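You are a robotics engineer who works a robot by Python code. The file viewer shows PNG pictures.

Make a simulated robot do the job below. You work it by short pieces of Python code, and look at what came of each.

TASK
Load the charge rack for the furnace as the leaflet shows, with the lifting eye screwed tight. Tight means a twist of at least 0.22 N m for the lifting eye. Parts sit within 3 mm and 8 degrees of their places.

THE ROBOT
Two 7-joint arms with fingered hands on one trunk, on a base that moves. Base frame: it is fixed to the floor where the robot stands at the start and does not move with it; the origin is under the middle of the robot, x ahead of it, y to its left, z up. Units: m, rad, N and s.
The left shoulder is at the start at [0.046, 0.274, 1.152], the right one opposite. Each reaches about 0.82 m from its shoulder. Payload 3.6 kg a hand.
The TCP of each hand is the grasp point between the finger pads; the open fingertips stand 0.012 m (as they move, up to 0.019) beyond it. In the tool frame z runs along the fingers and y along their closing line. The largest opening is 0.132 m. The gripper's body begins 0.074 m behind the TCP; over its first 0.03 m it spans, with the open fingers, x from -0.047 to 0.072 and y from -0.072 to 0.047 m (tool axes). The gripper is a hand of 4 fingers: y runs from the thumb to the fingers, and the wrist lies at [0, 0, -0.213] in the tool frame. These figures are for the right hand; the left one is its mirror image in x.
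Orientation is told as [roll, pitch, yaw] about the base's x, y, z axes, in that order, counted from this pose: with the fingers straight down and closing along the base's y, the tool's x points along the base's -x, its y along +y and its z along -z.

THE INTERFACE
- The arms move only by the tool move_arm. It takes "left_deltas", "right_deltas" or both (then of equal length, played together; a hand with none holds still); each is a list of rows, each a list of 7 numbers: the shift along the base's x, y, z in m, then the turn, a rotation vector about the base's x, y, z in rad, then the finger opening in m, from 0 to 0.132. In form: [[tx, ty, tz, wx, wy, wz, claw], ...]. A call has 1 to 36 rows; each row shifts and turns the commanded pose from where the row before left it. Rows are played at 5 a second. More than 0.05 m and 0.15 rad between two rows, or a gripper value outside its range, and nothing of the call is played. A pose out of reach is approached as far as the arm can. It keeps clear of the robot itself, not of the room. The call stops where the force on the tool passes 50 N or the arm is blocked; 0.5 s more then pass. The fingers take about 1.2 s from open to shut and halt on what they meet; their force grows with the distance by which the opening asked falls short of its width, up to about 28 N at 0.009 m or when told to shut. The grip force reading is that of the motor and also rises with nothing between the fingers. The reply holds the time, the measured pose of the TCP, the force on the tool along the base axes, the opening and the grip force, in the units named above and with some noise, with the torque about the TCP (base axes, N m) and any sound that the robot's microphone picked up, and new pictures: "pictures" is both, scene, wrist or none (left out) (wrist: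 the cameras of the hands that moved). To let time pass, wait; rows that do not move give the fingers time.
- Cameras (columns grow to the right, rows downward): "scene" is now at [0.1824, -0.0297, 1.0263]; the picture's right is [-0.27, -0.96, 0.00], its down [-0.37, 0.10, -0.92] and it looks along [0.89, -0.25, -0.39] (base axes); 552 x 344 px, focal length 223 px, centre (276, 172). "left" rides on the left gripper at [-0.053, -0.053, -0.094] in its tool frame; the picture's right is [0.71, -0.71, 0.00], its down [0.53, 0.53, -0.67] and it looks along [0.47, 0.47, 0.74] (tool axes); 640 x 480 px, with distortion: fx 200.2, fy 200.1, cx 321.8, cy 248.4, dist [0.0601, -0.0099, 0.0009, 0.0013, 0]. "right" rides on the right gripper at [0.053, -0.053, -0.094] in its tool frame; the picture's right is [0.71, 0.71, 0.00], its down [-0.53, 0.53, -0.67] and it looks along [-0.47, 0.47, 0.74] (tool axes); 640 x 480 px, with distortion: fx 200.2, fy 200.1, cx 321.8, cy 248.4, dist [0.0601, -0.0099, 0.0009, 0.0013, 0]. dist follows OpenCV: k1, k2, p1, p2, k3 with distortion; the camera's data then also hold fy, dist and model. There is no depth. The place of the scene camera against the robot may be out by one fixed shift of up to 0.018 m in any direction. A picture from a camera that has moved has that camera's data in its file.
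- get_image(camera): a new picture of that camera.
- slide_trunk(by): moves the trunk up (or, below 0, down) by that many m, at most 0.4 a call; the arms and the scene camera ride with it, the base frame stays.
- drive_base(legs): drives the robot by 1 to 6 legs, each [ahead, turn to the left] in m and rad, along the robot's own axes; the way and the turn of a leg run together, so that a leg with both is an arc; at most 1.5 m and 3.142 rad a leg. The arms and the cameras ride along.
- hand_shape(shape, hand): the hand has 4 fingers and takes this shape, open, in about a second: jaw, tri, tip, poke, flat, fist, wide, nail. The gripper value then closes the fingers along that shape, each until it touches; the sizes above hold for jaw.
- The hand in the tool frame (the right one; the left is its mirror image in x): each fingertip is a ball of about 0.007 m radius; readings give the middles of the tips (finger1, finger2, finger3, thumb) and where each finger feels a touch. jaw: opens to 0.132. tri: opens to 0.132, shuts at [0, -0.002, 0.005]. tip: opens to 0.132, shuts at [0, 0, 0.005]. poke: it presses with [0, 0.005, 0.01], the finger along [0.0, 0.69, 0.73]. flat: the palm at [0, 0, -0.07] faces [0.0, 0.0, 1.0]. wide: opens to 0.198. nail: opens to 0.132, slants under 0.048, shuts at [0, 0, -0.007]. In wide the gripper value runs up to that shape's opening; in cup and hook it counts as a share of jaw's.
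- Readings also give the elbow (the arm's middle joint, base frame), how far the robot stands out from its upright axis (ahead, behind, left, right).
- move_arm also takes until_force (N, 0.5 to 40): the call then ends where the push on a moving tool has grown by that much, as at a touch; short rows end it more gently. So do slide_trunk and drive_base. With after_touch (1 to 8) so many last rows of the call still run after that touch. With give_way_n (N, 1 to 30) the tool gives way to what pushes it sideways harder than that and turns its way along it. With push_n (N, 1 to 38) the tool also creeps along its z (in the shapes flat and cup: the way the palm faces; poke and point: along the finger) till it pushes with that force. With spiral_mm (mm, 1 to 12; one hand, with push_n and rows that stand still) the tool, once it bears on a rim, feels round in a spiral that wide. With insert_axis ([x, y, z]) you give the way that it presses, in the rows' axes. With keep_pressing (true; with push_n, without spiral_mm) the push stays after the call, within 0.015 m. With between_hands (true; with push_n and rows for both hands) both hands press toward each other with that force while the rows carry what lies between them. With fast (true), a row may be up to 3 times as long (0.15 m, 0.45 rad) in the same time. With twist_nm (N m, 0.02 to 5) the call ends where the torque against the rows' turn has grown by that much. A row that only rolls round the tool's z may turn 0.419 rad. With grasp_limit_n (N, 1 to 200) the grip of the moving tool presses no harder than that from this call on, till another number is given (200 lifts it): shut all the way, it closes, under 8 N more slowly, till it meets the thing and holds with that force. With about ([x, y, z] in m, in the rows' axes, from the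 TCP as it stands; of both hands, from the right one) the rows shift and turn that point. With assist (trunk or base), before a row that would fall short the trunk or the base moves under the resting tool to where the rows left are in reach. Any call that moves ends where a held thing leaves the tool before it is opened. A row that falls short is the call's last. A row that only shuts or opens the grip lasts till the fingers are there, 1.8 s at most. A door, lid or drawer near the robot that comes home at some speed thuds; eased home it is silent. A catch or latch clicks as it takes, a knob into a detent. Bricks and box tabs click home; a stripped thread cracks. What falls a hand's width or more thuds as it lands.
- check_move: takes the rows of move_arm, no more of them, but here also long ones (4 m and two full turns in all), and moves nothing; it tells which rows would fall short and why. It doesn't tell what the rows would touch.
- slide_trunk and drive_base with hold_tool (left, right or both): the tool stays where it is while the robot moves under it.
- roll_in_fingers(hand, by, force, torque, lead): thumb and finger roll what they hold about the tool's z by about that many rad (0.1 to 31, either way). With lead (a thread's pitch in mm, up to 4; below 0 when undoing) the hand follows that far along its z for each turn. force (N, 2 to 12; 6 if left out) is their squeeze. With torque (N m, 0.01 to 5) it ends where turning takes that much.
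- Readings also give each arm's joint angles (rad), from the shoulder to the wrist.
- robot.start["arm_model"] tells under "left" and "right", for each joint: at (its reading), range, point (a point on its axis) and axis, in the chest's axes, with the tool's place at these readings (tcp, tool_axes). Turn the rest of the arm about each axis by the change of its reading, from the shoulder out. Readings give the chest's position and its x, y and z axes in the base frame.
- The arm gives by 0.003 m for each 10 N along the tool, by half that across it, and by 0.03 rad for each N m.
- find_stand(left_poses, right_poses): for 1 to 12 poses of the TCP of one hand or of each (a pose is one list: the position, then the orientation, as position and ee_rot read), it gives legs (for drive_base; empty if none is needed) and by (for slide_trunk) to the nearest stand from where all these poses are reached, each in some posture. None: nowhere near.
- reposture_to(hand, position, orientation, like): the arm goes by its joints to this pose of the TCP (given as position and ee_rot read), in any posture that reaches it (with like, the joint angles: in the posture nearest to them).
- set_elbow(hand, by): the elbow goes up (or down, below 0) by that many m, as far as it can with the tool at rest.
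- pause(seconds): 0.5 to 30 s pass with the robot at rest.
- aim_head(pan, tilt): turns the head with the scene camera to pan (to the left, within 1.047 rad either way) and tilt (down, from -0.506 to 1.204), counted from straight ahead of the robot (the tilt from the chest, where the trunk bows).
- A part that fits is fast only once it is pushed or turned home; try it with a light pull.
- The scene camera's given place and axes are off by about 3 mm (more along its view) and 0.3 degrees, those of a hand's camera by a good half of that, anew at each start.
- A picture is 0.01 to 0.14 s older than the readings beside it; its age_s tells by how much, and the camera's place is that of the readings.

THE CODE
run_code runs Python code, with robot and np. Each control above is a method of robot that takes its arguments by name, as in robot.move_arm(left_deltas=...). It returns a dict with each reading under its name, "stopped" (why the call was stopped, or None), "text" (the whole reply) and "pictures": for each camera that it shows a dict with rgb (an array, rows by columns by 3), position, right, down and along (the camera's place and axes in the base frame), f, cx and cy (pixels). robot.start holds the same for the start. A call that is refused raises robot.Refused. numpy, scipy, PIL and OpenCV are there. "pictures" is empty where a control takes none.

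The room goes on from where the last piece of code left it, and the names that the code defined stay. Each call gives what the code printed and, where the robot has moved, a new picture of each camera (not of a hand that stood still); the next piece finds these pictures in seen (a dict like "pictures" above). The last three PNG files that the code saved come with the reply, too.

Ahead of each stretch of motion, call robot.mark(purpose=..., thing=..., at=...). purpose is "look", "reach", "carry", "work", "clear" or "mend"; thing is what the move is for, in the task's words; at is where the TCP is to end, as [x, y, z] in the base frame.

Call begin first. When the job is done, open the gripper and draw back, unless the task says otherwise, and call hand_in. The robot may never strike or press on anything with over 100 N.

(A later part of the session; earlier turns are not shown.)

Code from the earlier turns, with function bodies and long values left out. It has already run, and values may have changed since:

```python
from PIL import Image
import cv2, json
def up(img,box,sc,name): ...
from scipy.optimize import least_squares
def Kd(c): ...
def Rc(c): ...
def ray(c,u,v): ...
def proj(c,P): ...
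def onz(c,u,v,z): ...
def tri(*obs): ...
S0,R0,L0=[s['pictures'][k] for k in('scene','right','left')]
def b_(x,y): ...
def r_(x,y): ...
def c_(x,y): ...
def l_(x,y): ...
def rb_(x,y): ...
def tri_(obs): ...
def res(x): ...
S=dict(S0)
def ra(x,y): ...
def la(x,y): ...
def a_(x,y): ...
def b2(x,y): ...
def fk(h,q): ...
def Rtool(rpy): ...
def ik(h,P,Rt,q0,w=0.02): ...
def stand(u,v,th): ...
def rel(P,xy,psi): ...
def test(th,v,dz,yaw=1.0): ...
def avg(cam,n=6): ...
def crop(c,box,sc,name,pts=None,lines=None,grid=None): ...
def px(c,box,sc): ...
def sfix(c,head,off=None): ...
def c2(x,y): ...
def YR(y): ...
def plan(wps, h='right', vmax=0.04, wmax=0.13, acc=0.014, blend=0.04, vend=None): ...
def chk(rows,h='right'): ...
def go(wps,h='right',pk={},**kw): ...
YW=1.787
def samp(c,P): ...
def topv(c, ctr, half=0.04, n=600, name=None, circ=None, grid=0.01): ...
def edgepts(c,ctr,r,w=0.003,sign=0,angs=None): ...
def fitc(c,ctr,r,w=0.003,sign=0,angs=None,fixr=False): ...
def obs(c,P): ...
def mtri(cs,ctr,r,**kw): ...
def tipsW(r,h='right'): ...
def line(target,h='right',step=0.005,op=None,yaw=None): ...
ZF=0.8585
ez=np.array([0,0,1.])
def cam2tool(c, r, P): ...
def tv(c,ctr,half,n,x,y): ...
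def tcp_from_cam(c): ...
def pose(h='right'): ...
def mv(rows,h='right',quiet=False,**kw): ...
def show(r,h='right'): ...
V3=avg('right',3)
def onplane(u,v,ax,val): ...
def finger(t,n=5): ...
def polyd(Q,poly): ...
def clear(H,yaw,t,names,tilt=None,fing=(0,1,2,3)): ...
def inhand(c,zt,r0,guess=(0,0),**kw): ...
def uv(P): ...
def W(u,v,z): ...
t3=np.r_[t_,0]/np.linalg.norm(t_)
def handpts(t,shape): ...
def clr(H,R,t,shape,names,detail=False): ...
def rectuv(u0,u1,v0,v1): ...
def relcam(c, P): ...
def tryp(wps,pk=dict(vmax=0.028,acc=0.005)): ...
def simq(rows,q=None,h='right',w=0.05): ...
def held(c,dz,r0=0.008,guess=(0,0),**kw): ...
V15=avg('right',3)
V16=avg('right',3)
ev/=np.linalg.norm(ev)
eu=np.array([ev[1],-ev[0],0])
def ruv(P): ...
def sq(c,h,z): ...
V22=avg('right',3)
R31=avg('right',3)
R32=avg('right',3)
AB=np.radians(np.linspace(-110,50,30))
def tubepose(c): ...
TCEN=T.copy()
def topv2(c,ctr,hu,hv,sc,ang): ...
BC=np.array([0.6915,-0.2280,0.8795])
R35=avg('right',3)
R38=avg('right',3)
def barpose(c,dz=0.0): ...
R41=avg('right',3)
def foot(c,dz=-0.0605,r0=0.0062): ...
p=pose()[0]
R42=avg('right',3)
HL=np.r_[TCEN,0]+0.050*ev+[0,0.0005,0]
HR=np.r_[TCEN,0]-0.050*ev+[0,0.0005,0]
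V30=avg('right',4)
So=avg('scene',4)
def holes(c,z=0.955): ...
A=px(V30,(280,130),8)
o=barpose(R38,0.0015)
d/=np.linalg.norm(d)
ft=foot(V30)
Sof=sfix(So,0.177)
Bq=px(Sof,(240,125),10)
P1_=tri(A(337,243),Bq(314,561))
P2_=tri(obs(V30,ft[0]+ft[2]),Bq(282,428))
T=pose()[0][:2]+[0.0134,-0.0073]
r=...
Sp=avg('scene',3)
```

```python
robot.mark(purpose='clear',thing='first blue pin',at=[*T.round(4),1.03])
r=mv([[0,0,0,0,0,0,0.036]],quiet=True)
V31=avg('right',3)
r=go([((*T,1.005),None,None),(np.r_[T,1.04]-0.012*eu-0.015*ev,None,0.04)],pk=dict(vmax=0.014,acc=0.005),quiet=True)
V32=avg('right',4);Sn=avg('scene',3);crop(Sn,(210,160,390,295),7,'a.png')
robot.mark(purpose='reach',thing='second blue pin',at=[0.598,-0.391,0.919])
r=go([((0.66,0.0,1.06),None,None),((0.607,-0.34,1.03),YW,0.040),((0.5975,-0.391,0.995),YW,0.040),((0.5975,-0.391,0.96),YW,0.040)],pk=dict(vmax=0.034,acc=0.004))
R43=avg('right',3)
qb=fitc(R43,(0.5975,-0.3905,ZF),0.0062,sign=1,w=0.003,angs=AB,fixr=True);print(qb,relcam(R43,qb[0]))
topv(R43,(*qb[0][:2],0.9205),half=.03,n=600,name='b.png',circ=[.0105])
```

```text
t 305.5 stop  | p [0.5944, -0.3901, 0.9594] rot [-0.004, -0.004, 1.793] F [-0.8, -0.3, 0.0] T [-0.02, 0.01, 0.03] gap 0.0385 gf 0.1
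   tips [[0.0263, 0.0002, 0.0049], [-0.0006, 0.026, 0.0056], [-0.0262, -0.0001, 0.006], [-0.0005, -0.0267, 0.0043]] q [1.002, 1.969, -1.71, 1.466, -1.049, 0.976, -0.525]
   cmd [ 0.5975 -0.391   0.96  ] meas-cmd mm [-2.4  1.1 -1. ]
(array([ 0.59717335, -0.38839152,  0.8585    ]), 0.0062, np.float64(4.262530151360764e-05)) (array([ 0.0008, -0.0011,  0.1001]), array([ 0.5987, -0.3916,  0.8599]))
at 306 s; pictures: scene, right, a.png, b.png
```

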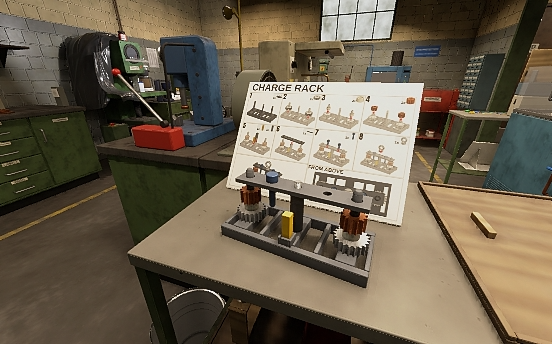

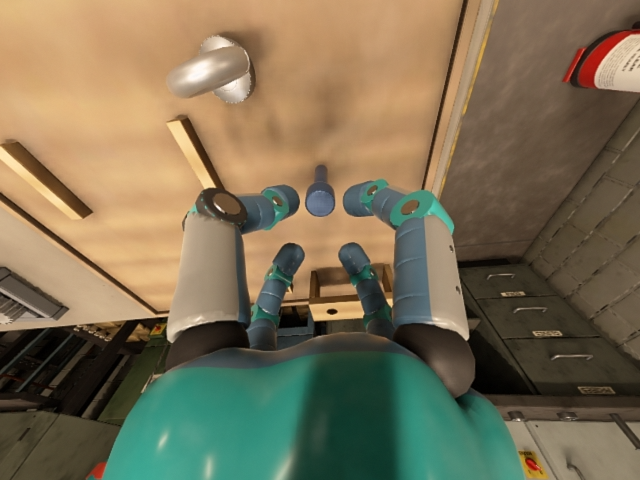

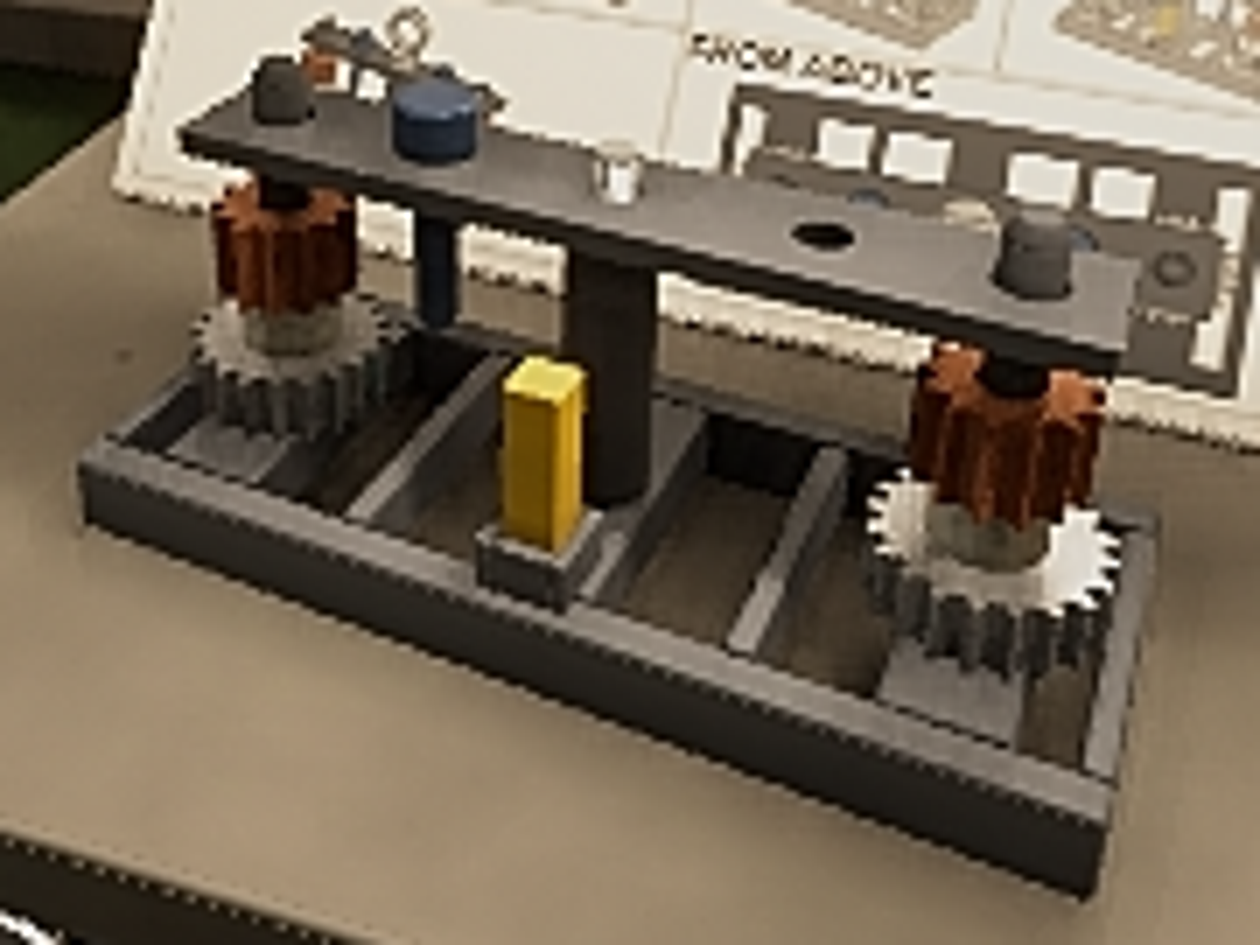

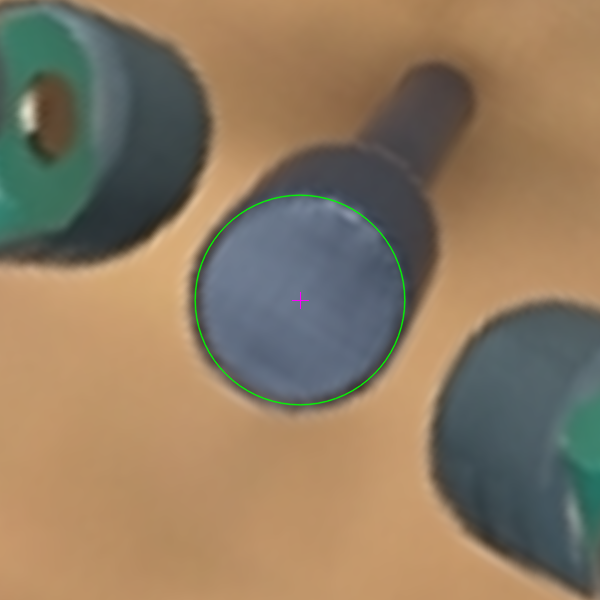

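```python
r=mv(line((0.5987,-0.3913,0.9195),step=0.0035),until_force=2)
assert r['stopped'] is None
R44=avg('right',3)
qb=fitc(R44,(0.597,-0.389,ZF),0.0062,sign=1,w=0.003,angs=AB,fixr=True);X=relcam(R44,qb[0]);print(qb,X)
d=X[1]-pose()[0];assert np.linalg.norm(d[:2])<0.003
r=mv([[float(d[0]),float(d[1]),0,0,0,0,0.031],[0,0,0,0,0,0,0.026],[0,0,0,0,0,0,0.0]],grasp_limit_n=12)
R45=avg('right',3);print(foot(R45))
assert 0.012<r['right_finger_gap']<0.026
robot.mark(purpose='carry',thing='second blue pin',at=[0.707,0.151,0.970])
p=pose()[0]
r=go([(p+0.03*ez,None,None),(p+0.09*ez,None,None)],pk=dict(vmax=0.012,acc=0.004),quiet=True)
r=go([((0.605,-0.34,1.05),None,None),((0.65,0.0,1.08),None,None),(HR-0.016*eu+1.075*ez,YW,None),(HR-0.014*eu+1.045*ez,YW,None)],pk=dict(vmax=0.034,acc=0.005))
V33=avg('right',4);Sq=avg('scene',4);ft=foot(V33);print(ft,ft[0]+ft[2])
print(fitc(V33,HR+0.956*ez,0.007,sign=1,w=0.003))
crop(V33,(280,130,370,270),8,'a.png');crop(Sq,(285,125,355,215),10,'b.png')
```

```text
t 308.3 stop  | p [0.5955, -0.391, 0.9189] rot [-0.004, -0.004, 1.793] F [-0.2, 0.6, 0.9] T [-0.03, -0.04, -0.03] gap 0.0385 gf 0.0
   tips [[0.0263, 0.0002, 0.0049], [-0.0006, 0.026, 0.0056], [-0.0262, -0.0001, 0.006], [-0.0005, -0.0267, 0.0043]] q [0.937, 1.887, -1.752, 1.424, -1.005, 0.869, -0.55]
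   cmd [ 0.5987 -0.3913  0.9195] meas-cmd mm [-2.2  0.2 -1. ]
(array([ 0.59682058, -0.38901373,  0.8585    ]), 0.0062, np.float64(0.00011889279506019365)) (array([-0.0009,  0.0005,  0.0596]), array([ 0.598 , -0.3906,  0.8599]))
t 309.6 stop  | p [0.5954, -0.3903, 0.9193] rot [-0.004, -0.004, 1.793] F [0.19, -0.1, 0.26] T [-0.01, 0.0, 0.0] gap 0.027 gf 12.1
   tips [[0.0135, -0.0012, 0.0029], [-0.0002, 0.0128, 0.003], [-0.0166, -0.0004, 0.0032], [-0.0004, -0.0173, 0.0044]] q [0.939, 1.89, -1.751, 1.429, -1.009, 0.867, -0.545]
   right_touch : [[0.01, 0.0003, 0.003], [0.0, 0.0091, 0.0033], [-0.0104, -0.0005, 0.003], [0.0002, -0.013, 0.0024]]
   cmd [ 0.598  -0.3906  0.9195] meas-cmd mm [-1.7 -0.   0. ]
(array([-0.0016,  0.0014, -0.0605]), np.float64(6e-05), array([ 0.5972, -0.3909,  0.9198]))
Traceback (most recent call last):
  File "code96", line 9, in <module>
    assert 0.012<r['right_finger_gap']<0.026
           ^^^^^^^^^^^^^^^^^^^^^^^^^^^^^^^^^
AssertionError
at 310 s; pictures: scene, right
```

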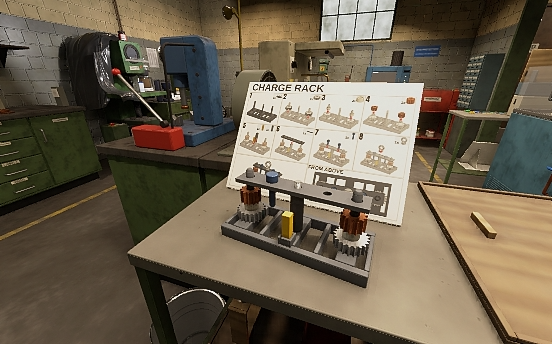

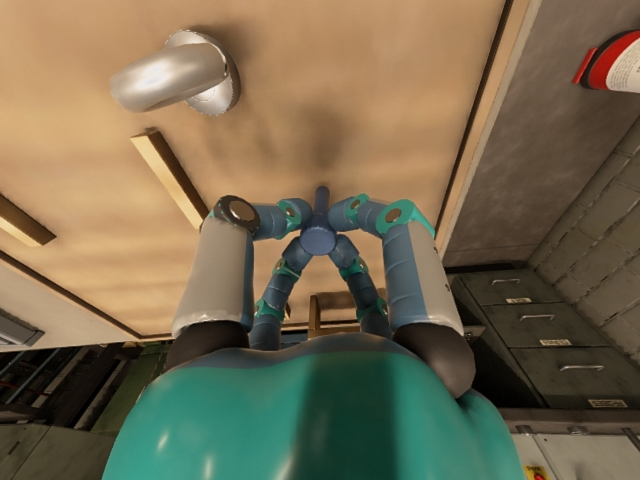

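```python
robot.mark(purpose='carry',thing='second blue pin',at=[0.707,0.151,0.970])
p=pose()[0]
r=go([(p+0.03*ez,None,None),(p+0.09*ez,None,None)],pk=dict(vmax=0.012,acc=0.004))
R46=avg('right',3);print(foot(R46))
assert r['right_grasp_force']>8 and r['right_touch'][0] is not None
r=go([((0.605,-0.34,1.05),None,None),((0.65,0.0,1.08),None,None),(HR-0.016*eu+1.075*ez,YW,None),(HR-0.014*eu+1.045*ez,YW,None)],pk=dict(vmax=0.034,acc=0.005))
V33=avg('right',4);Sq=avg('scene',4);ft=foot(V33);print(ft,ft[0]+ft[2])
print(fitc(V33,HR+0.956*ez,0.007,sign=1,w=0.003))
crop(V33,(280,130,370,270),8,'a.png');crop(Sq,(285,125,355,215),10,'b.png')
```

```text
t 312.0 stop  | p [0.596, -0.3901, 1.0087] rot [-0.004, -0.004, 1.793] F [-0.3, 0.7, -0.7] T [-0.01, 0.03, 0.02] gap 0.0267 gf 11.6
   tips [[0.0135, -0.0012, 0.0029], [-0.0002, 0.0128, 0.003], [-0.0166, -0.0004, 0.0032], [-0.0004, -0.0173, 0.0044]] q [1.016, 2.042, -1.595, 1.485, -1.079, 1.114, -0.506]
   right_touch : [[0.0106, -0.0003, 0.0024], [-0.0005, 0.0095, 0.0031], [-0.0109, -0.0008, 0.0027], [0.0, -0.0127, 0.0034]]
   cmd [ 0.598  -0.3906  1.0095] meas-cmd mm [-1.4  0.6 -0.5]
(array([-0.0015,  0.0016, -0.0605]), np.float64(0.0001), array([ 0.5972, -0.3899,  1.0093]))
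t 317.3 stop  | p [0.692, 0.1597, 1.0432] rot [-0.004, -0.004, 1.793] F [0.0, 0.2, -1.1] T [0.03, -0.01, 0.02] gap 0.0265 gf 11.9
   tips [[0.0135, -0.0012, 0.0029], [-0.0002, 0.0128, 0.003], [-0.0152, -0.0001, 0.0029], [-0.0004, -0.0173, 0.0044]] q [1.517, 0.988, -1.349, 1.868, -1.456, 1.473, 1.14]
   right_touch : [[0.0102, 0.0002, 0.003], [0.0005, 0.0091, 0.0027], [-0.0111, -0.0008, 0.002], [-0.0003, -0.013, 0.0038]]
   cmd [0.6946 0.159  1.045 ] meas-cmd mm [-2.2  0.4 -1.3]
(array([-0.0008,  0.0014, -0.0605]), np.float64(9e-05), array([0.6928, 0.1591, 1.0442])) [0.692  0.1605 0.9837]
(array([0.70564181, 0.15316587, 0.956     ]), np.float64(0.007070068299748493), np.float64(8.828157469673877e-05))
at 317 s; pictures: scene, right, a.png, b.png
```

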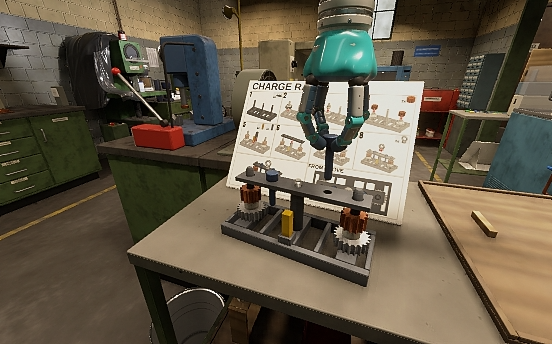

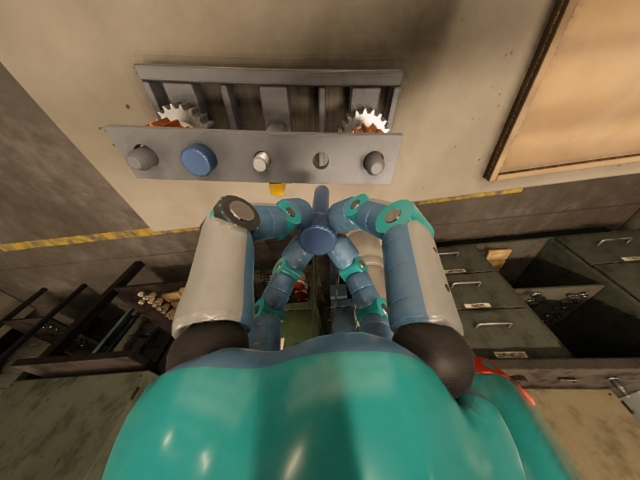

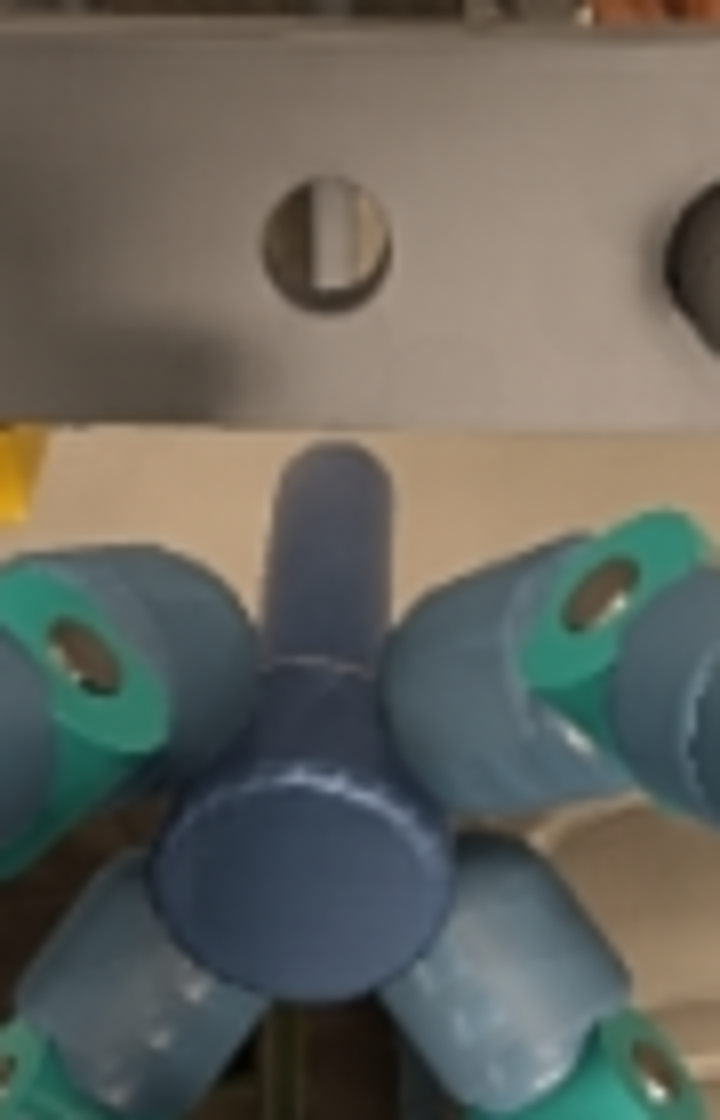

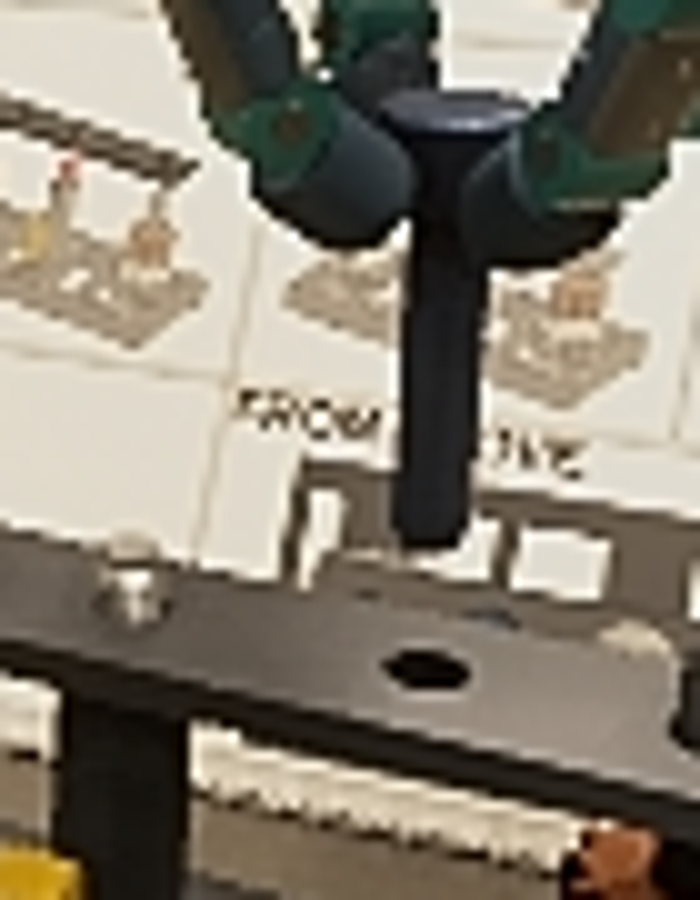

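```python
A=px(V33,(280,130),8)
hd=onz(*A(302,886),ft[2][2]+0.001);fo=ft[0]+ft[2];lean=(hd-fo)[:2];print(lean)
T=pose()[0][:2]+[0.0136,-0.0073]
r=go([((*T,1.026),None,None)],pk=dict(vmax=0.007,acc=0.004),quiet=True)
r=mv(line((*(T-0.2*lean),1.002),step=0.003),until_force=2)
if r['stopped'] is None:
    T=T-0.8*lean
    r=mv(line((*T,0.966),step=0.005),until_force=2.5)
Sp=avg('scene',3);crop(Sp,(280,135,380,235),8,'a.png')
```

```text
[0.00046868 0.00201917]
t 321.2 stop  | p [0.7065, 0.152, 1.0025] rot [-0.003, -0.004, 1.793] F [-0.1, 0.5, -0.2] T [0.03, -0.01, -0.03] gap 0.0272 gf 12.6
   tips [[0.0135, -0.0012, 0.0029], [-0.0002, 0.0128, 0.003], [-0.0152, -0.0001, 0.0029], [0.0005, -0.0171, 0.0029]] q [1.442, 0.965, -1.388, 1.819, -1.531, 1.41, 1.096]
   right_touch : [[0.0099, 0.0004, 0.0038], [-0.0005, 0.0087, 0.0035], [-0.0112, -0.0009, 0.0031], [0.0002, -0.0133, 0.0034]]
   cmd [0.7081 0.1513 1.002 ] meas-cmd mm [-1.4  1.1  0.1]
t 323.2 stop stopped in row 7 (right hand): the force on the tool changed by as muc | p [0.7043, 0.1517, 0.9759] rot [-0.005, -0.008, 1.794] F [-2.3, 2.2, -0.1] T [0.02, 0.03, 0.01] gap 0.0269 gf 11.4
   tips [[0.0135, -0.0012, 0.0029], [-0.0002, 0.0128, 0.003], [-0.0152, -0.0001, 0.0029], [0.0005, -0.0171, 0.0029]] q [1.398, 0.948, -1.408, 1.81, -1.578, 1.374, 1.098]
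   right_touch : [[0.01, -0.0002, 0.0023], [-0.0002, 0.0093, 0.0027], [-0.0108, -0.0011, 0.0032], [0.0005, -0.0129, 0.0031]]
   cmd [0.7079 0.1504 0.9754] meas-cmd mm [-1.9  0.9 -0. ]
at 323 s; pictures: scene, right, a.png
```

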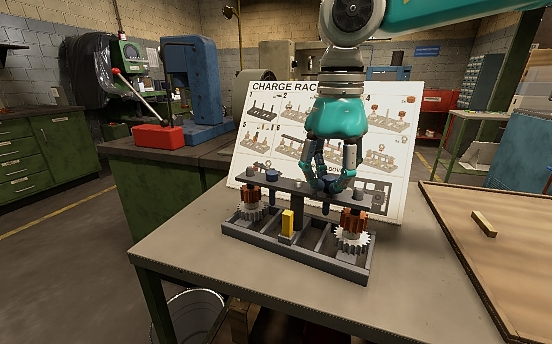

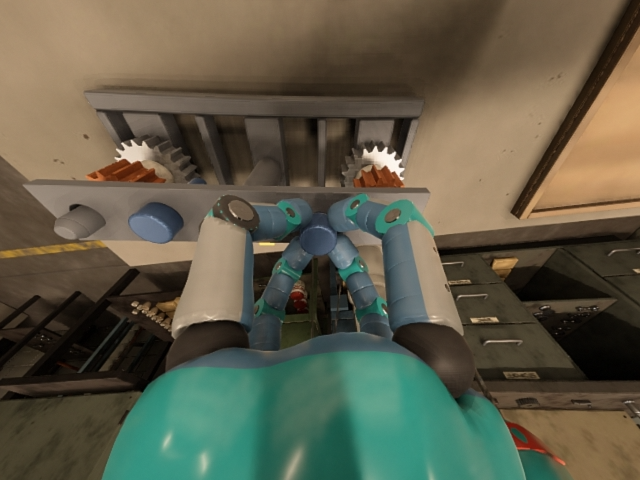

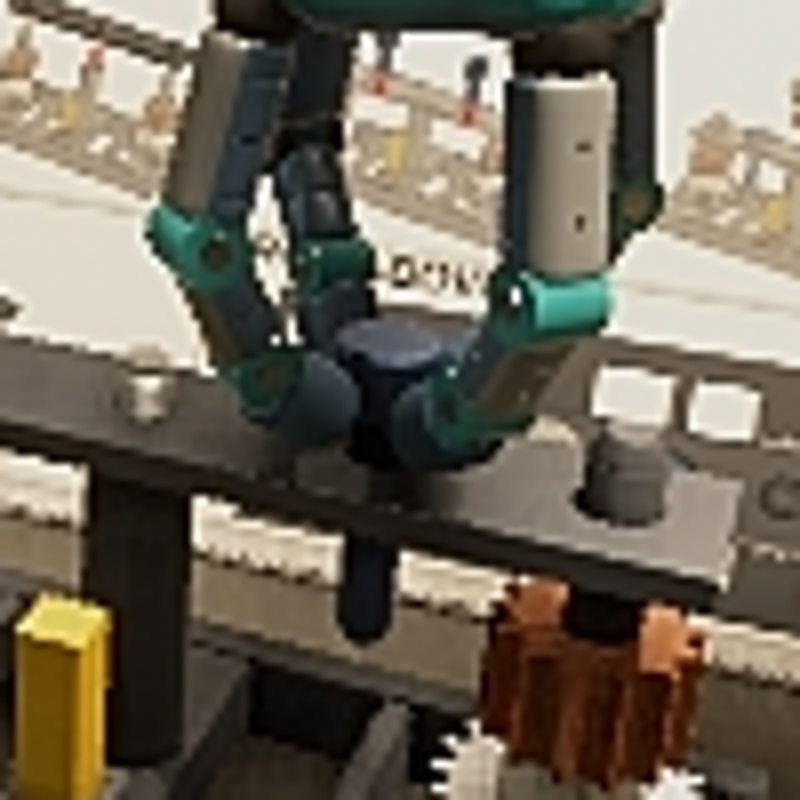

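```python
T=pose()[0][:2]+[-0.001,0.001]
r=mv(line((*T,0.9715),step=0.003)+[[0,0,-0.002,0,0,0,0.]]*2,until_force=4)
robot.mark(purpose='clear',thing='second blue pin',at=[*T.round(4),1.03])
r=mv([[0,0,0,0,0,0,0.036]],quiet=True)
r=go([((*T,1.005),None,None),(np.r_[T,1.04]-0.012*eu-0.015*ev,None,0.05)],pk=dict(vmax=0.014,acc=0.005))
V34=avg('right',4);Sn=avg('scene',3);crop(Sn,(210,160,390,295),7,'a.png')
EY=np.array([0.695,-0.382,0.885])
ims=[]
for c,hw in((R31,55),(R32,70),(R35,75),(R43,60),(R45,75),(V15,40),(V16,40),(S0,20)):
    u,v=proj(c if c is not S0 else S,EY)[0]
    a=crop(c,(u-hw,v-hw,u+hw,v+hw),4,None);ims.append(cv2.resize(a,(450,450),interpolation=cv2.INTER_CUBIC))
Image.fromarray(np.vstack([np.hstack(ims[:4]),np.hstack(ims[4:])])).save('b.png')
```

```text
t 324.5 stop  | p [0.7048, 0.1519, 0.9677] rot [-0.008, -0.007, 1.793] F [-0.4, -0.1, 3.0] T [-0.02, -0.06, -0.02] gap 0.0269 gf 12.1
   tips [[0.0135, -0.0012, 0.0029], [-0.0002, 0.0128, 0.003], [-0.0152, -0.0001, 0.0029], [0.0005, -0.0171, 0.0029]] q [1.389, 0.939, -1.414, 1.808, -1.593, 1.365, 1.105]
   right_touch : [[0.0099, -0.0008, 0.003], [-0.0001, 0.009, 0.0031], [-0.0108, -0.0004, 0.0025], [-0.0003, -0.0139, 0.0045]]
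   cmd [0.7069 0.1514 0.9675] meas-cmd mm [-1.   0.2  0.4]
t 327.6 stop  | p [0.6877, 0.1456, 1.0403] rot [-0.005, -0.005, 1.793] F [-0.9, 0.4, -0.2] T [0.02, 0.02, -0.01] gap 0.0503 gf 0.0
   tips [[0.0323, 0.0, 0.0055], [0.0005, 0.0319, 0.0053], [-0.0318, 0.0001, 0.0047], [-0.0001, -0.0319, 0.005]] q [1.487, 1.028, -1.335, 1.913, -1.47, 1.471, 1.14]
   cmd [0.6887 0.1453 1.04  ] meas-cmd mm [-0.6  0.2  0.1]
at 328 s; pictures: scene, right, a.png, b.png
```

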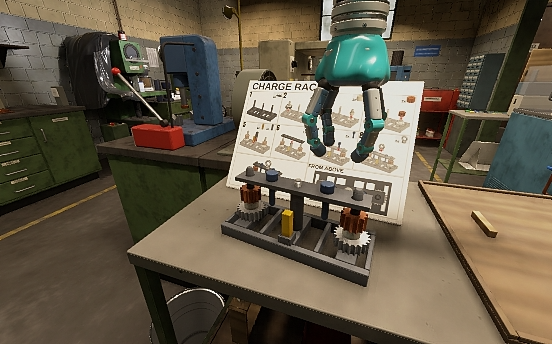

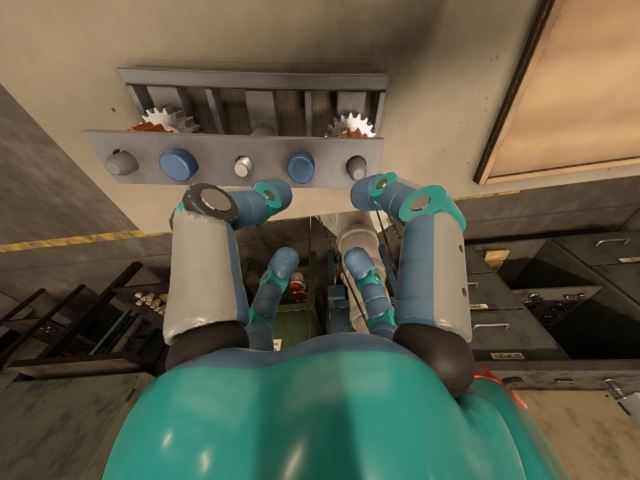

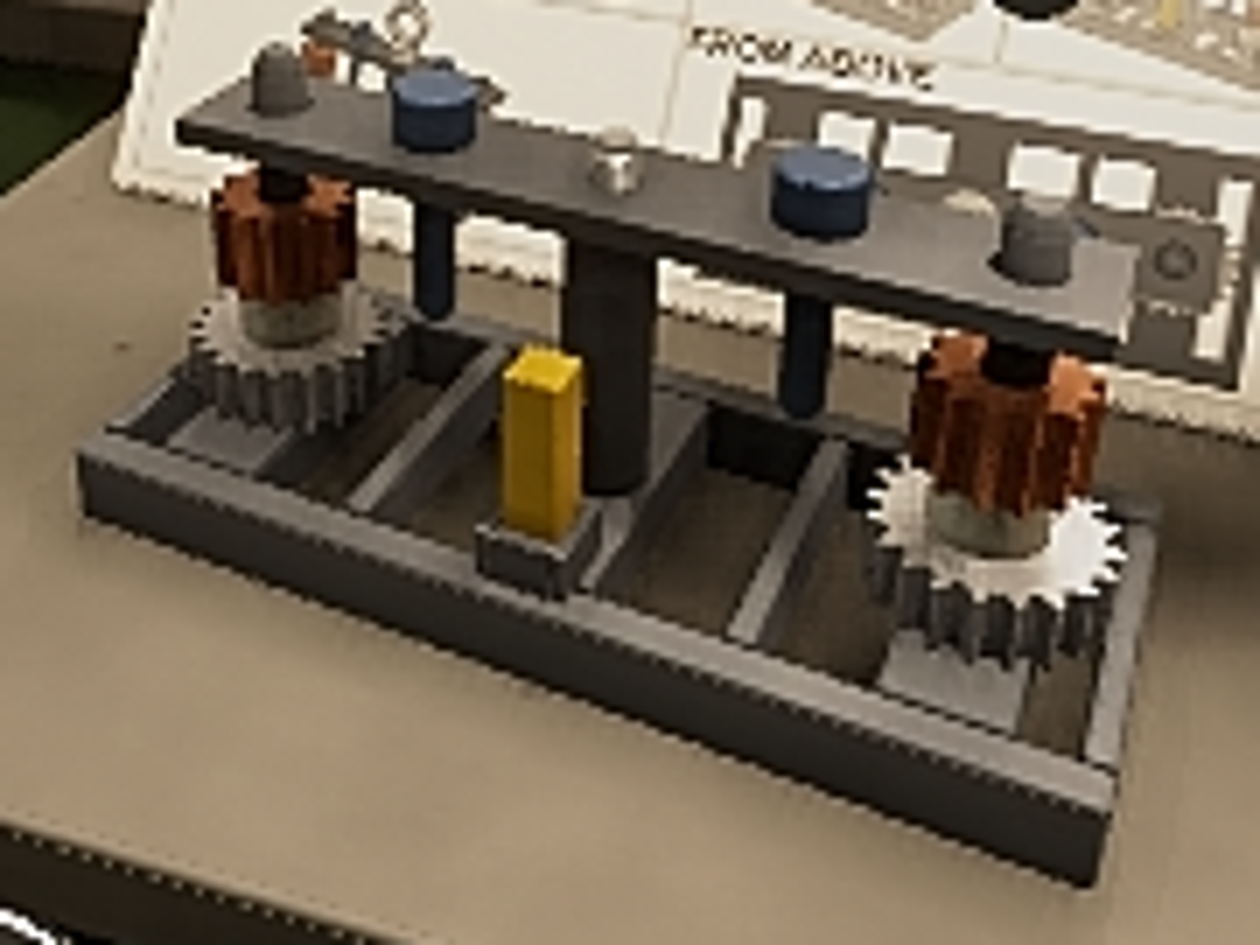

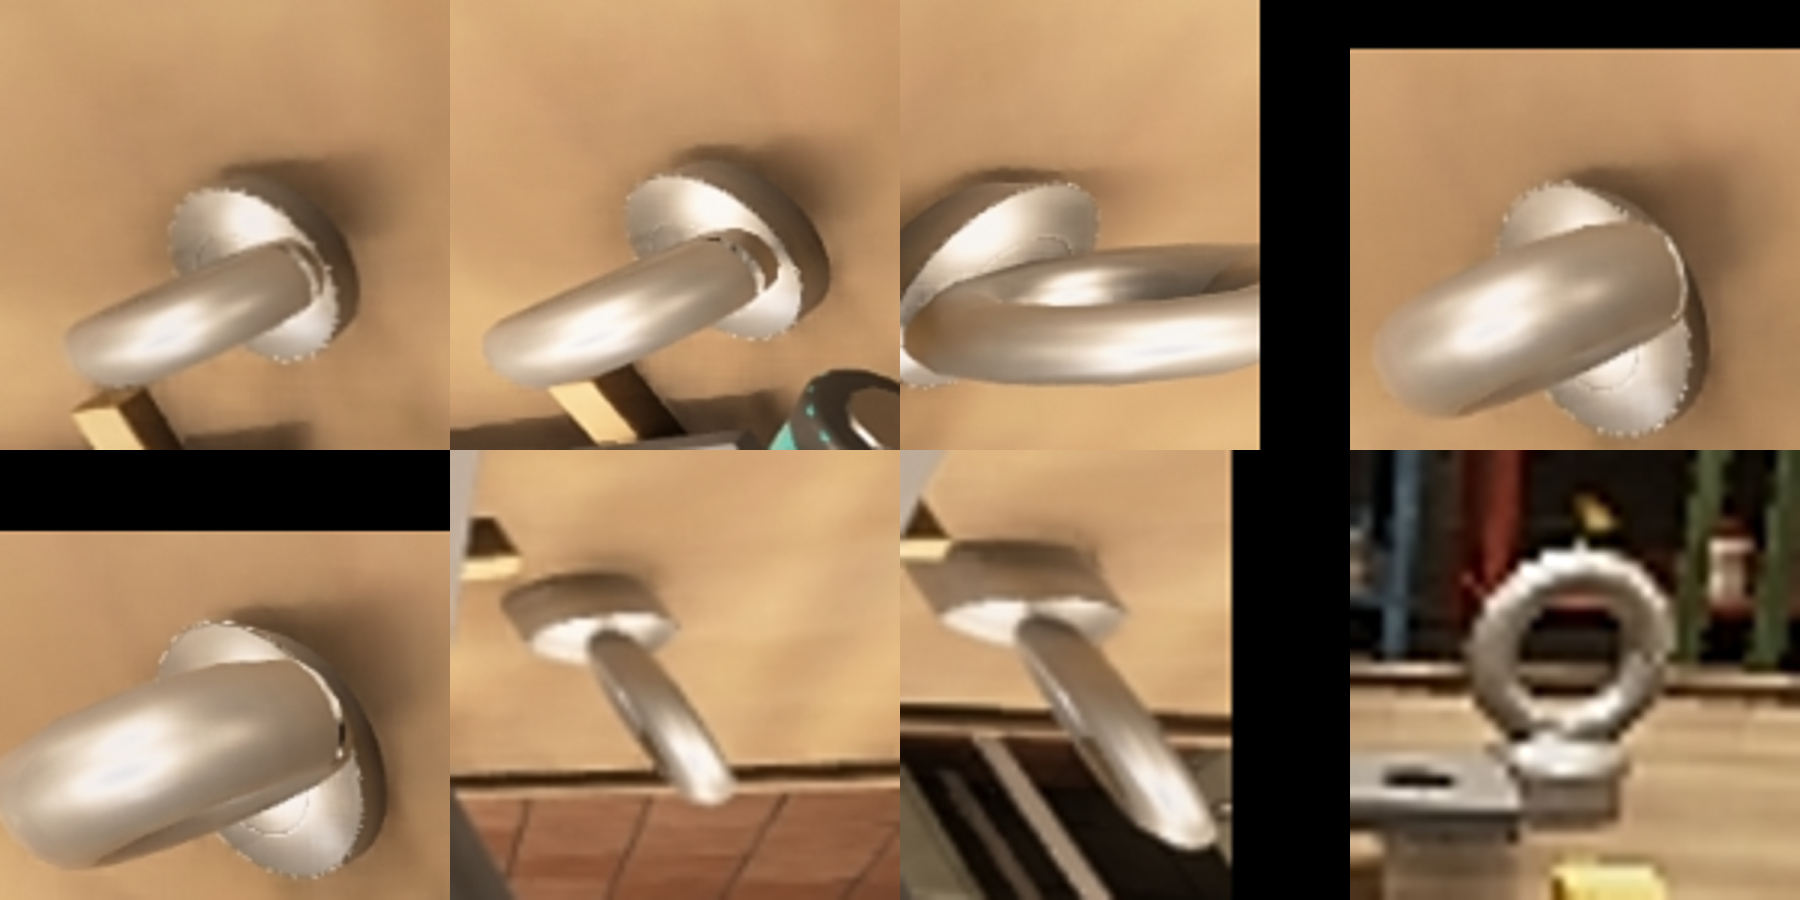

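```python
def tile(c,hw,i):
    u,v=proj(c,EY)[0];x0,y0=int(round(u-hw)),int(round(v-hw));w=int(round(u+hw))-x0;h_=int(round(v+hw))-y0
    return lambda x,y:(c,x0+(x-450*(i%4)+.5)*w/450-.5,y0+(y-450*(i//4)+.5)*h_/450-.5)
t0,t1,t2,t3_,t4,t5,t6,t7=[tile(c,hw,i) for i,(c,hw) in enumerate(((R31,55),(R32,70),(R35,75),(R43,60),(R45,75),(V15,40),(V16,40),(S,20)))]
sil=[t0(65,345),t0(120,388),t0(150,289),t0(200,362),t0(230,250),t1(483,348),t1(535,390),t1(580,280),t1(640,357),t1(670,243),
 t2(1100,385),t2(1200,380),t2(1000,378),t2(1150,244),t2(1240,245),t2(1050,258),t3_(1373,358),t3_(1445,417),t3_(1480,260),t3_(1550,386),t3_(1600,226),
 t4(80,868),t4(120,688),t4(200,833),t4(240,660),t5(715,806),t5(736,785),t6(1190,850),t6(1217,830),t7(1470,660),t7(1676,645),t7(1575,545)]
col=[t0(167,235),t0(205,187),t0(300,358),t0(337,310),t0(255,200),t1(626,212),t1(670,175),t1(760,340),t1(802,295),t1(740,200),t2(1070,184),t2(1098,220),t2(915,385),t3_(1500,240),t3_(1555,180),t3_(1620,436),t3_(1690,370),t4(160,668),t4(215,621),t4(310,878),t4(361,815),t5(532,645),t5(676,628),t6(942,612),t6(1123,610)]
bot=[t0(358,280),t0(330,215),t0(270,177),t1(829,260),t1(790,195),t1(720,160),t3_(1710,340),t4(385,780),t4(350,690),t5(580,573),t5(502,603),t6(1000,540)]
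rays=lambda L:[(c['position'],ray(c,u,v)) for c,u,v in L]
RS,RC_,RB=rays(sil),rays(col),rays(bot)
ph=np.linspace(0,2*np.pi,720)
def res(x):
    cx,cy,ang,zc,R_,r_t,zcol,rc=x;o=[]
    Cc=np.c_[cx+R_*np.cos(ph)*np.cos(ang),cy+R_*np.cos(ph)*np.sin(ang),zc+R_*np.sin(ph)]
    for p,d in RS:o.append(np.linalg.norm(np.cross(Cc-p,d),axis=1).min()-r_t)
    for L,z in((RC_,zcol),(RB,ZF)):
        Cc=np.c_[cx+rc*np.cos(ph),cy+rc*np.sin(ph),z+0*ph]
        for p,d in L:o.append(np.linalg.norm(np.cross(Cc-p,d),axis=1).min())
    return np.array(o)*1e3
f=least_squares(res,[0.695,-0.382,1.2,0.897,0.02,0.005,0.869,0.015],loss='soft_l1',x_scale=[1e-3,1e-3,.05,1e-3,1e-3,1e-3,1e-3,1e-3],diff_step=1e-4)
print(f.x.round(4),np.degrees(f.x[2]),f.fun.round(1));EYE=f.x.copy()
crop(V3,(540,300,640,400),10,'a.png');crop(V22,(355,220,415,290),14,'b.png')
```

```text
[ 0.6882 -0.3729  1.3077  0.8977  0.0183  0.0055  0.8731  0.0158] 74.9272964044614 [-0.7  0.9 -1.2  0.5 -0.2 -0.3 -0.1  0.8 -1.   1.1  0.4  0.7 -0.2 -0.1
 -0.5 -0.5  0.4  0.   0.   0.  -0.2 -0.6  1.  -0.8  1.   0.8 -0.5  0.3
 -0.1 -0.4  1.3 -3.9  0.3  0.4  0.9  0.3  1.4  0.3  0.6  0.2  0.3  0.5
  0.3  0.4  0.4  0.2  0.3  0.3  0.3  0.5  0.9  0.2  0.2  0.4  1.1  0.6
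  0.1  0.2  0.2  0.7  0.4  0.3  0.7  0.5  0.1  0.5  0.9  0.   0.2]
at 328 s; pictures: a.png, b.png
```

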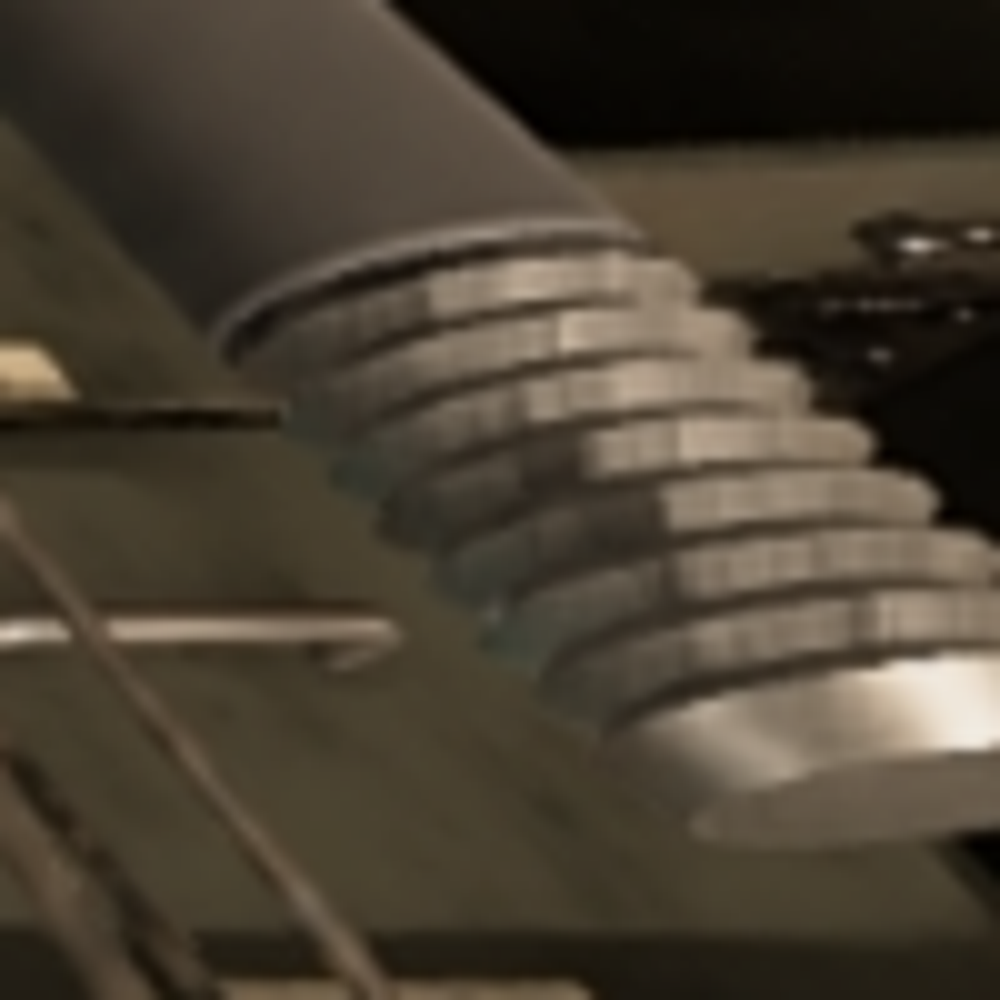

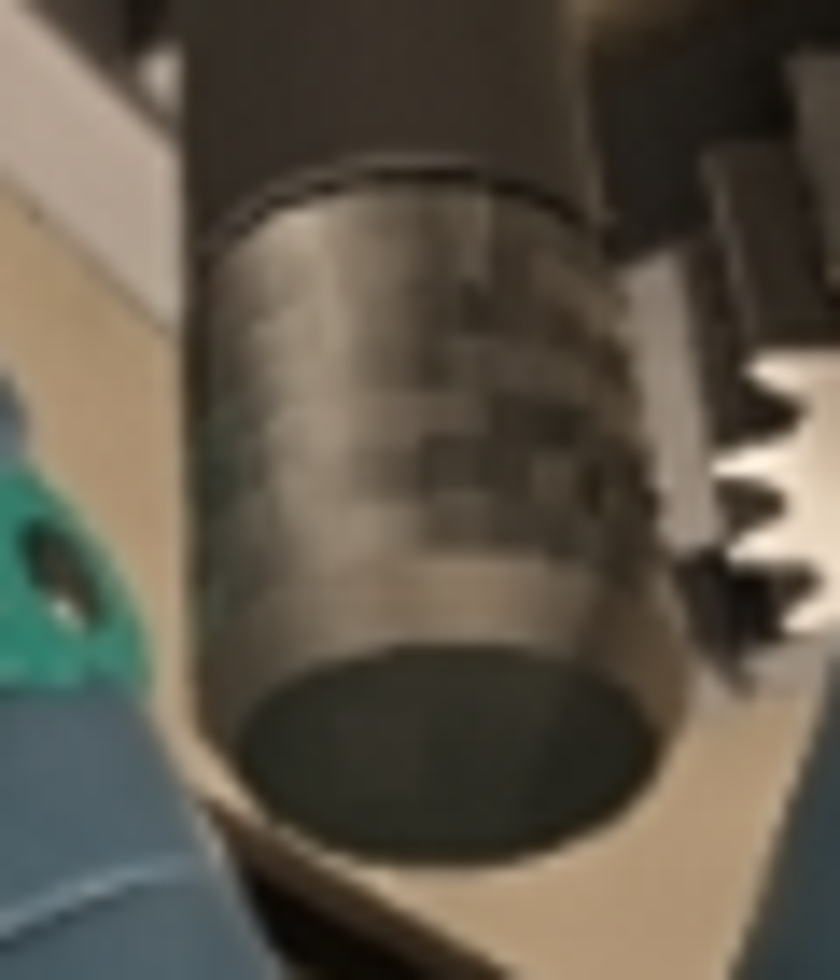

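```python
YE=np.radians(120)
robot.mark(purpose='reach',thing='lifting eye',at=[0.688,-0.374,0.874])
wps=[((0.665,-0.02,1.06),None,None),((0.685,-0.32,1.03),YE,0.05),((0.6885,-0.374,0.995),YE,0.05),((0.6885,-0.374,0.955),YE,0.05)]
pk=dict(vmax=0.034,acc=0.004)
print(tryp(wps+[((0.6885,-0.374,0.873),YE,0.05)],pk))
r=go(wps,pk=pk)
R47=avg('right',3)
def eyelines(P,ang,rc=0.0158):
    # P: middle of the underside
    a=np.linspace(0,2*np.pi,60);d=np.array([np.cos(ang),np.sin(ang),0]);P=np.array(P)
    c1=np.c_[np.cos(a),np.sin(a),0*a]*rc
    return [P+c1,P+c1+0.0146*ez]+[P+0.0392*ez+R_*(np.cos(a)[:,None]*d+np.sin(a)[:,None]*ez) for R_ in(0.0183,)]
ABe=np.radians(np.linspace(-95,65,30))
qb=fitc(R47,(0.688,-0.373,ZF),0.0158,sign=1,w=0.003,angs=ABe);print(qb)
qb=fitc(R47,(0.688,-0.373,ZF),0.0156,sign=1,w=0.003,angs=ABe,fixr=True);print(qb,relcam(R47,qb[0]))
crop(R47,(270,130,375,250),8,'a.png',lines=eyelines(qb[0],EYE[2]))
```

```text
every row is in reach
t 332.9 stop  | p [0.6865, -0.3735, 0.9542] rot [-0.007, -0.003, 2.097] F [0.6, -0.2, -0.3] T [0.0, -0.01, 0.0] gap 0.0502 gf 0.0
   tips [[0.0323, 0.0, 0.0055], [0.0005, 0.0319, 0.0053], [-0.0318, 0.0001, 0.0047], [-0.0001, -0.0319, 0.005]] q [1.007, 1.719, -1.553, 1.183, -1.103, 1.129, -0.773]
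   cmd [ 0.6885 -0.374   0.955 ] meas-cmd mm [-1.   0.8 -0.5]
(array([ 0.68545719, -0.37357627,  0.8585    ]), np.float64(0.019907456935116138), np.float64(0.00033647732179477774))
(array([ 0.6904255 , -0.37506421,  0.8585    ]), 0.0156, np.float64(0.00037095977481506516)) (array([0.0043, 0.0001, 0.0963]), array([ 0.6906, -0.3777,  0.8587]))
at 333 s; pictures: scene, right, a.png
```

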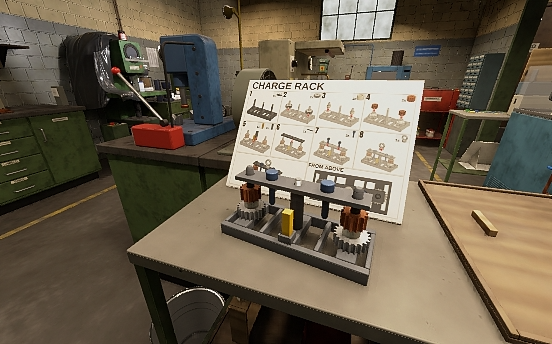

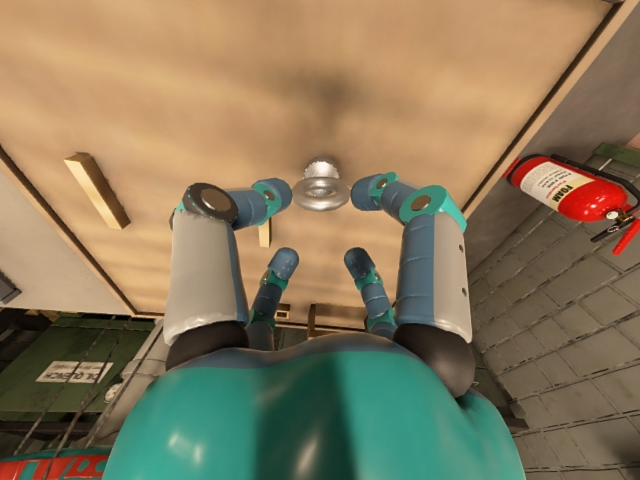

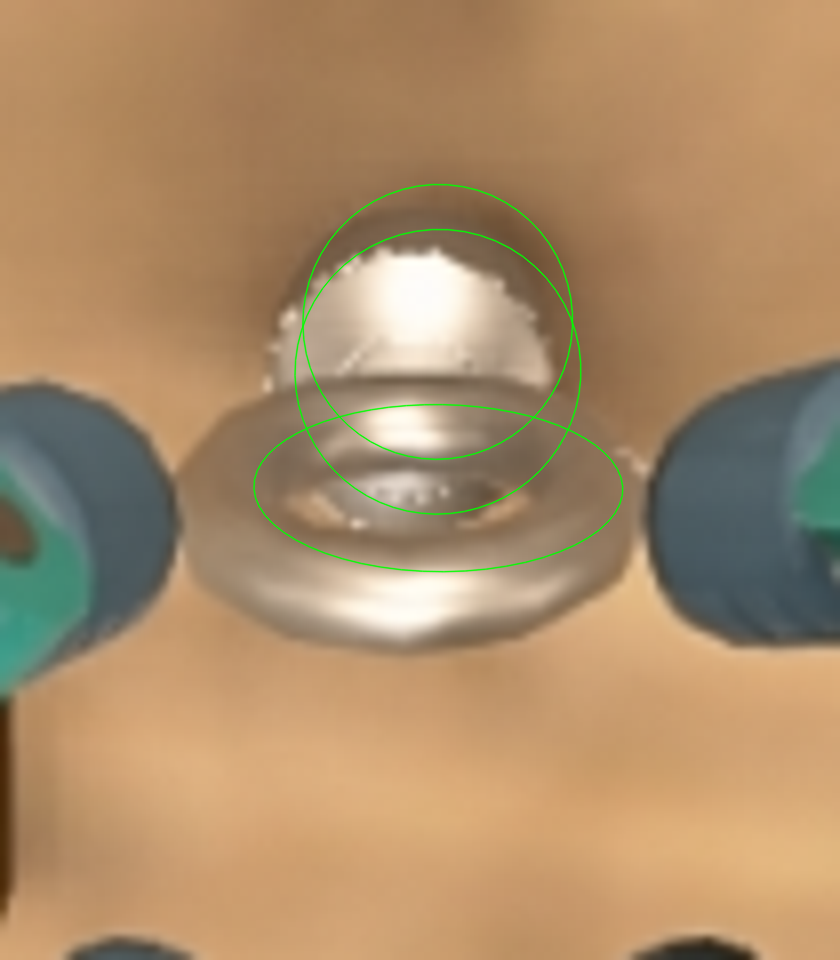

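```python
q=fitc(R47,(0.6882,-0.372,0.8731),0.0158,sign=-1,w=0.003,angs=ABe,fixr=True);X=relcam(R47,q[0]);print(q,X)
crop(R47,(270,130,375,250),8,'a.png',lines=eyelines(q[0]-0.0146*ez,EYE[2]))
assert q[2]<0.0003 and np.linalg.norm(X[0][:2])<0.003
r=mv(line((X[1][0],X[1][1],0.8745),step=0.0045),until_force=2)
R48=avg('right',3)
q=fitc(R48,(0.6882,-0.372,0.8731),0.0158,sign=-1,w=0.003,angs=ABe,fixr=True);X=relcam(R48,q[0]);print(q,X)
crop(R48,(260,170,380,310),7,'b.png',lines=eyelines(q[0]-0.0146*ez,EYE[2]))
```

```text
(array([ 0.68909529, -0.37130947,  0.8731    ]), 0.0158, np.float64(0.00028941784185697664)) (array([ 0.0003, -0.0008,  0.0817]), array([ 0.6893, -0.3739,  0.8733]))
t 336.9 stop  | p [0.6879, -0.373, 0.8745] rot [-0.007, -0.003, 2.097] F [1.1, -0.6, 0.6] T [0.0, 0.0, -0.03] gap 0.0502 gf 0.1
   tips [[0.0323, 0.0, 0.0055], [0.0005, 0.0319, 0.0053], [-0.0318, 0.0001, 0.0047], [-0.0001, -0.0319, 0.005]] q [0.862, 1.571, -1.567, 1.07, -1.042, 0.979, -0.826]
   cmd [ 0.6893 -0.3739  0.8745] meas-cmd mm [-0.6  0.9 -0.5]
(array([ 0.68919835, -0.37157433,  0.8731    ]), 0.0158, np.float64(0.00013654648847073736)) (array([-0.0002, -0.0004,  0.0003]), array([ 0.6896, -0.3735,  0.8742]))
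at 337 s; pictures: scene, right, a.png, b.png
```

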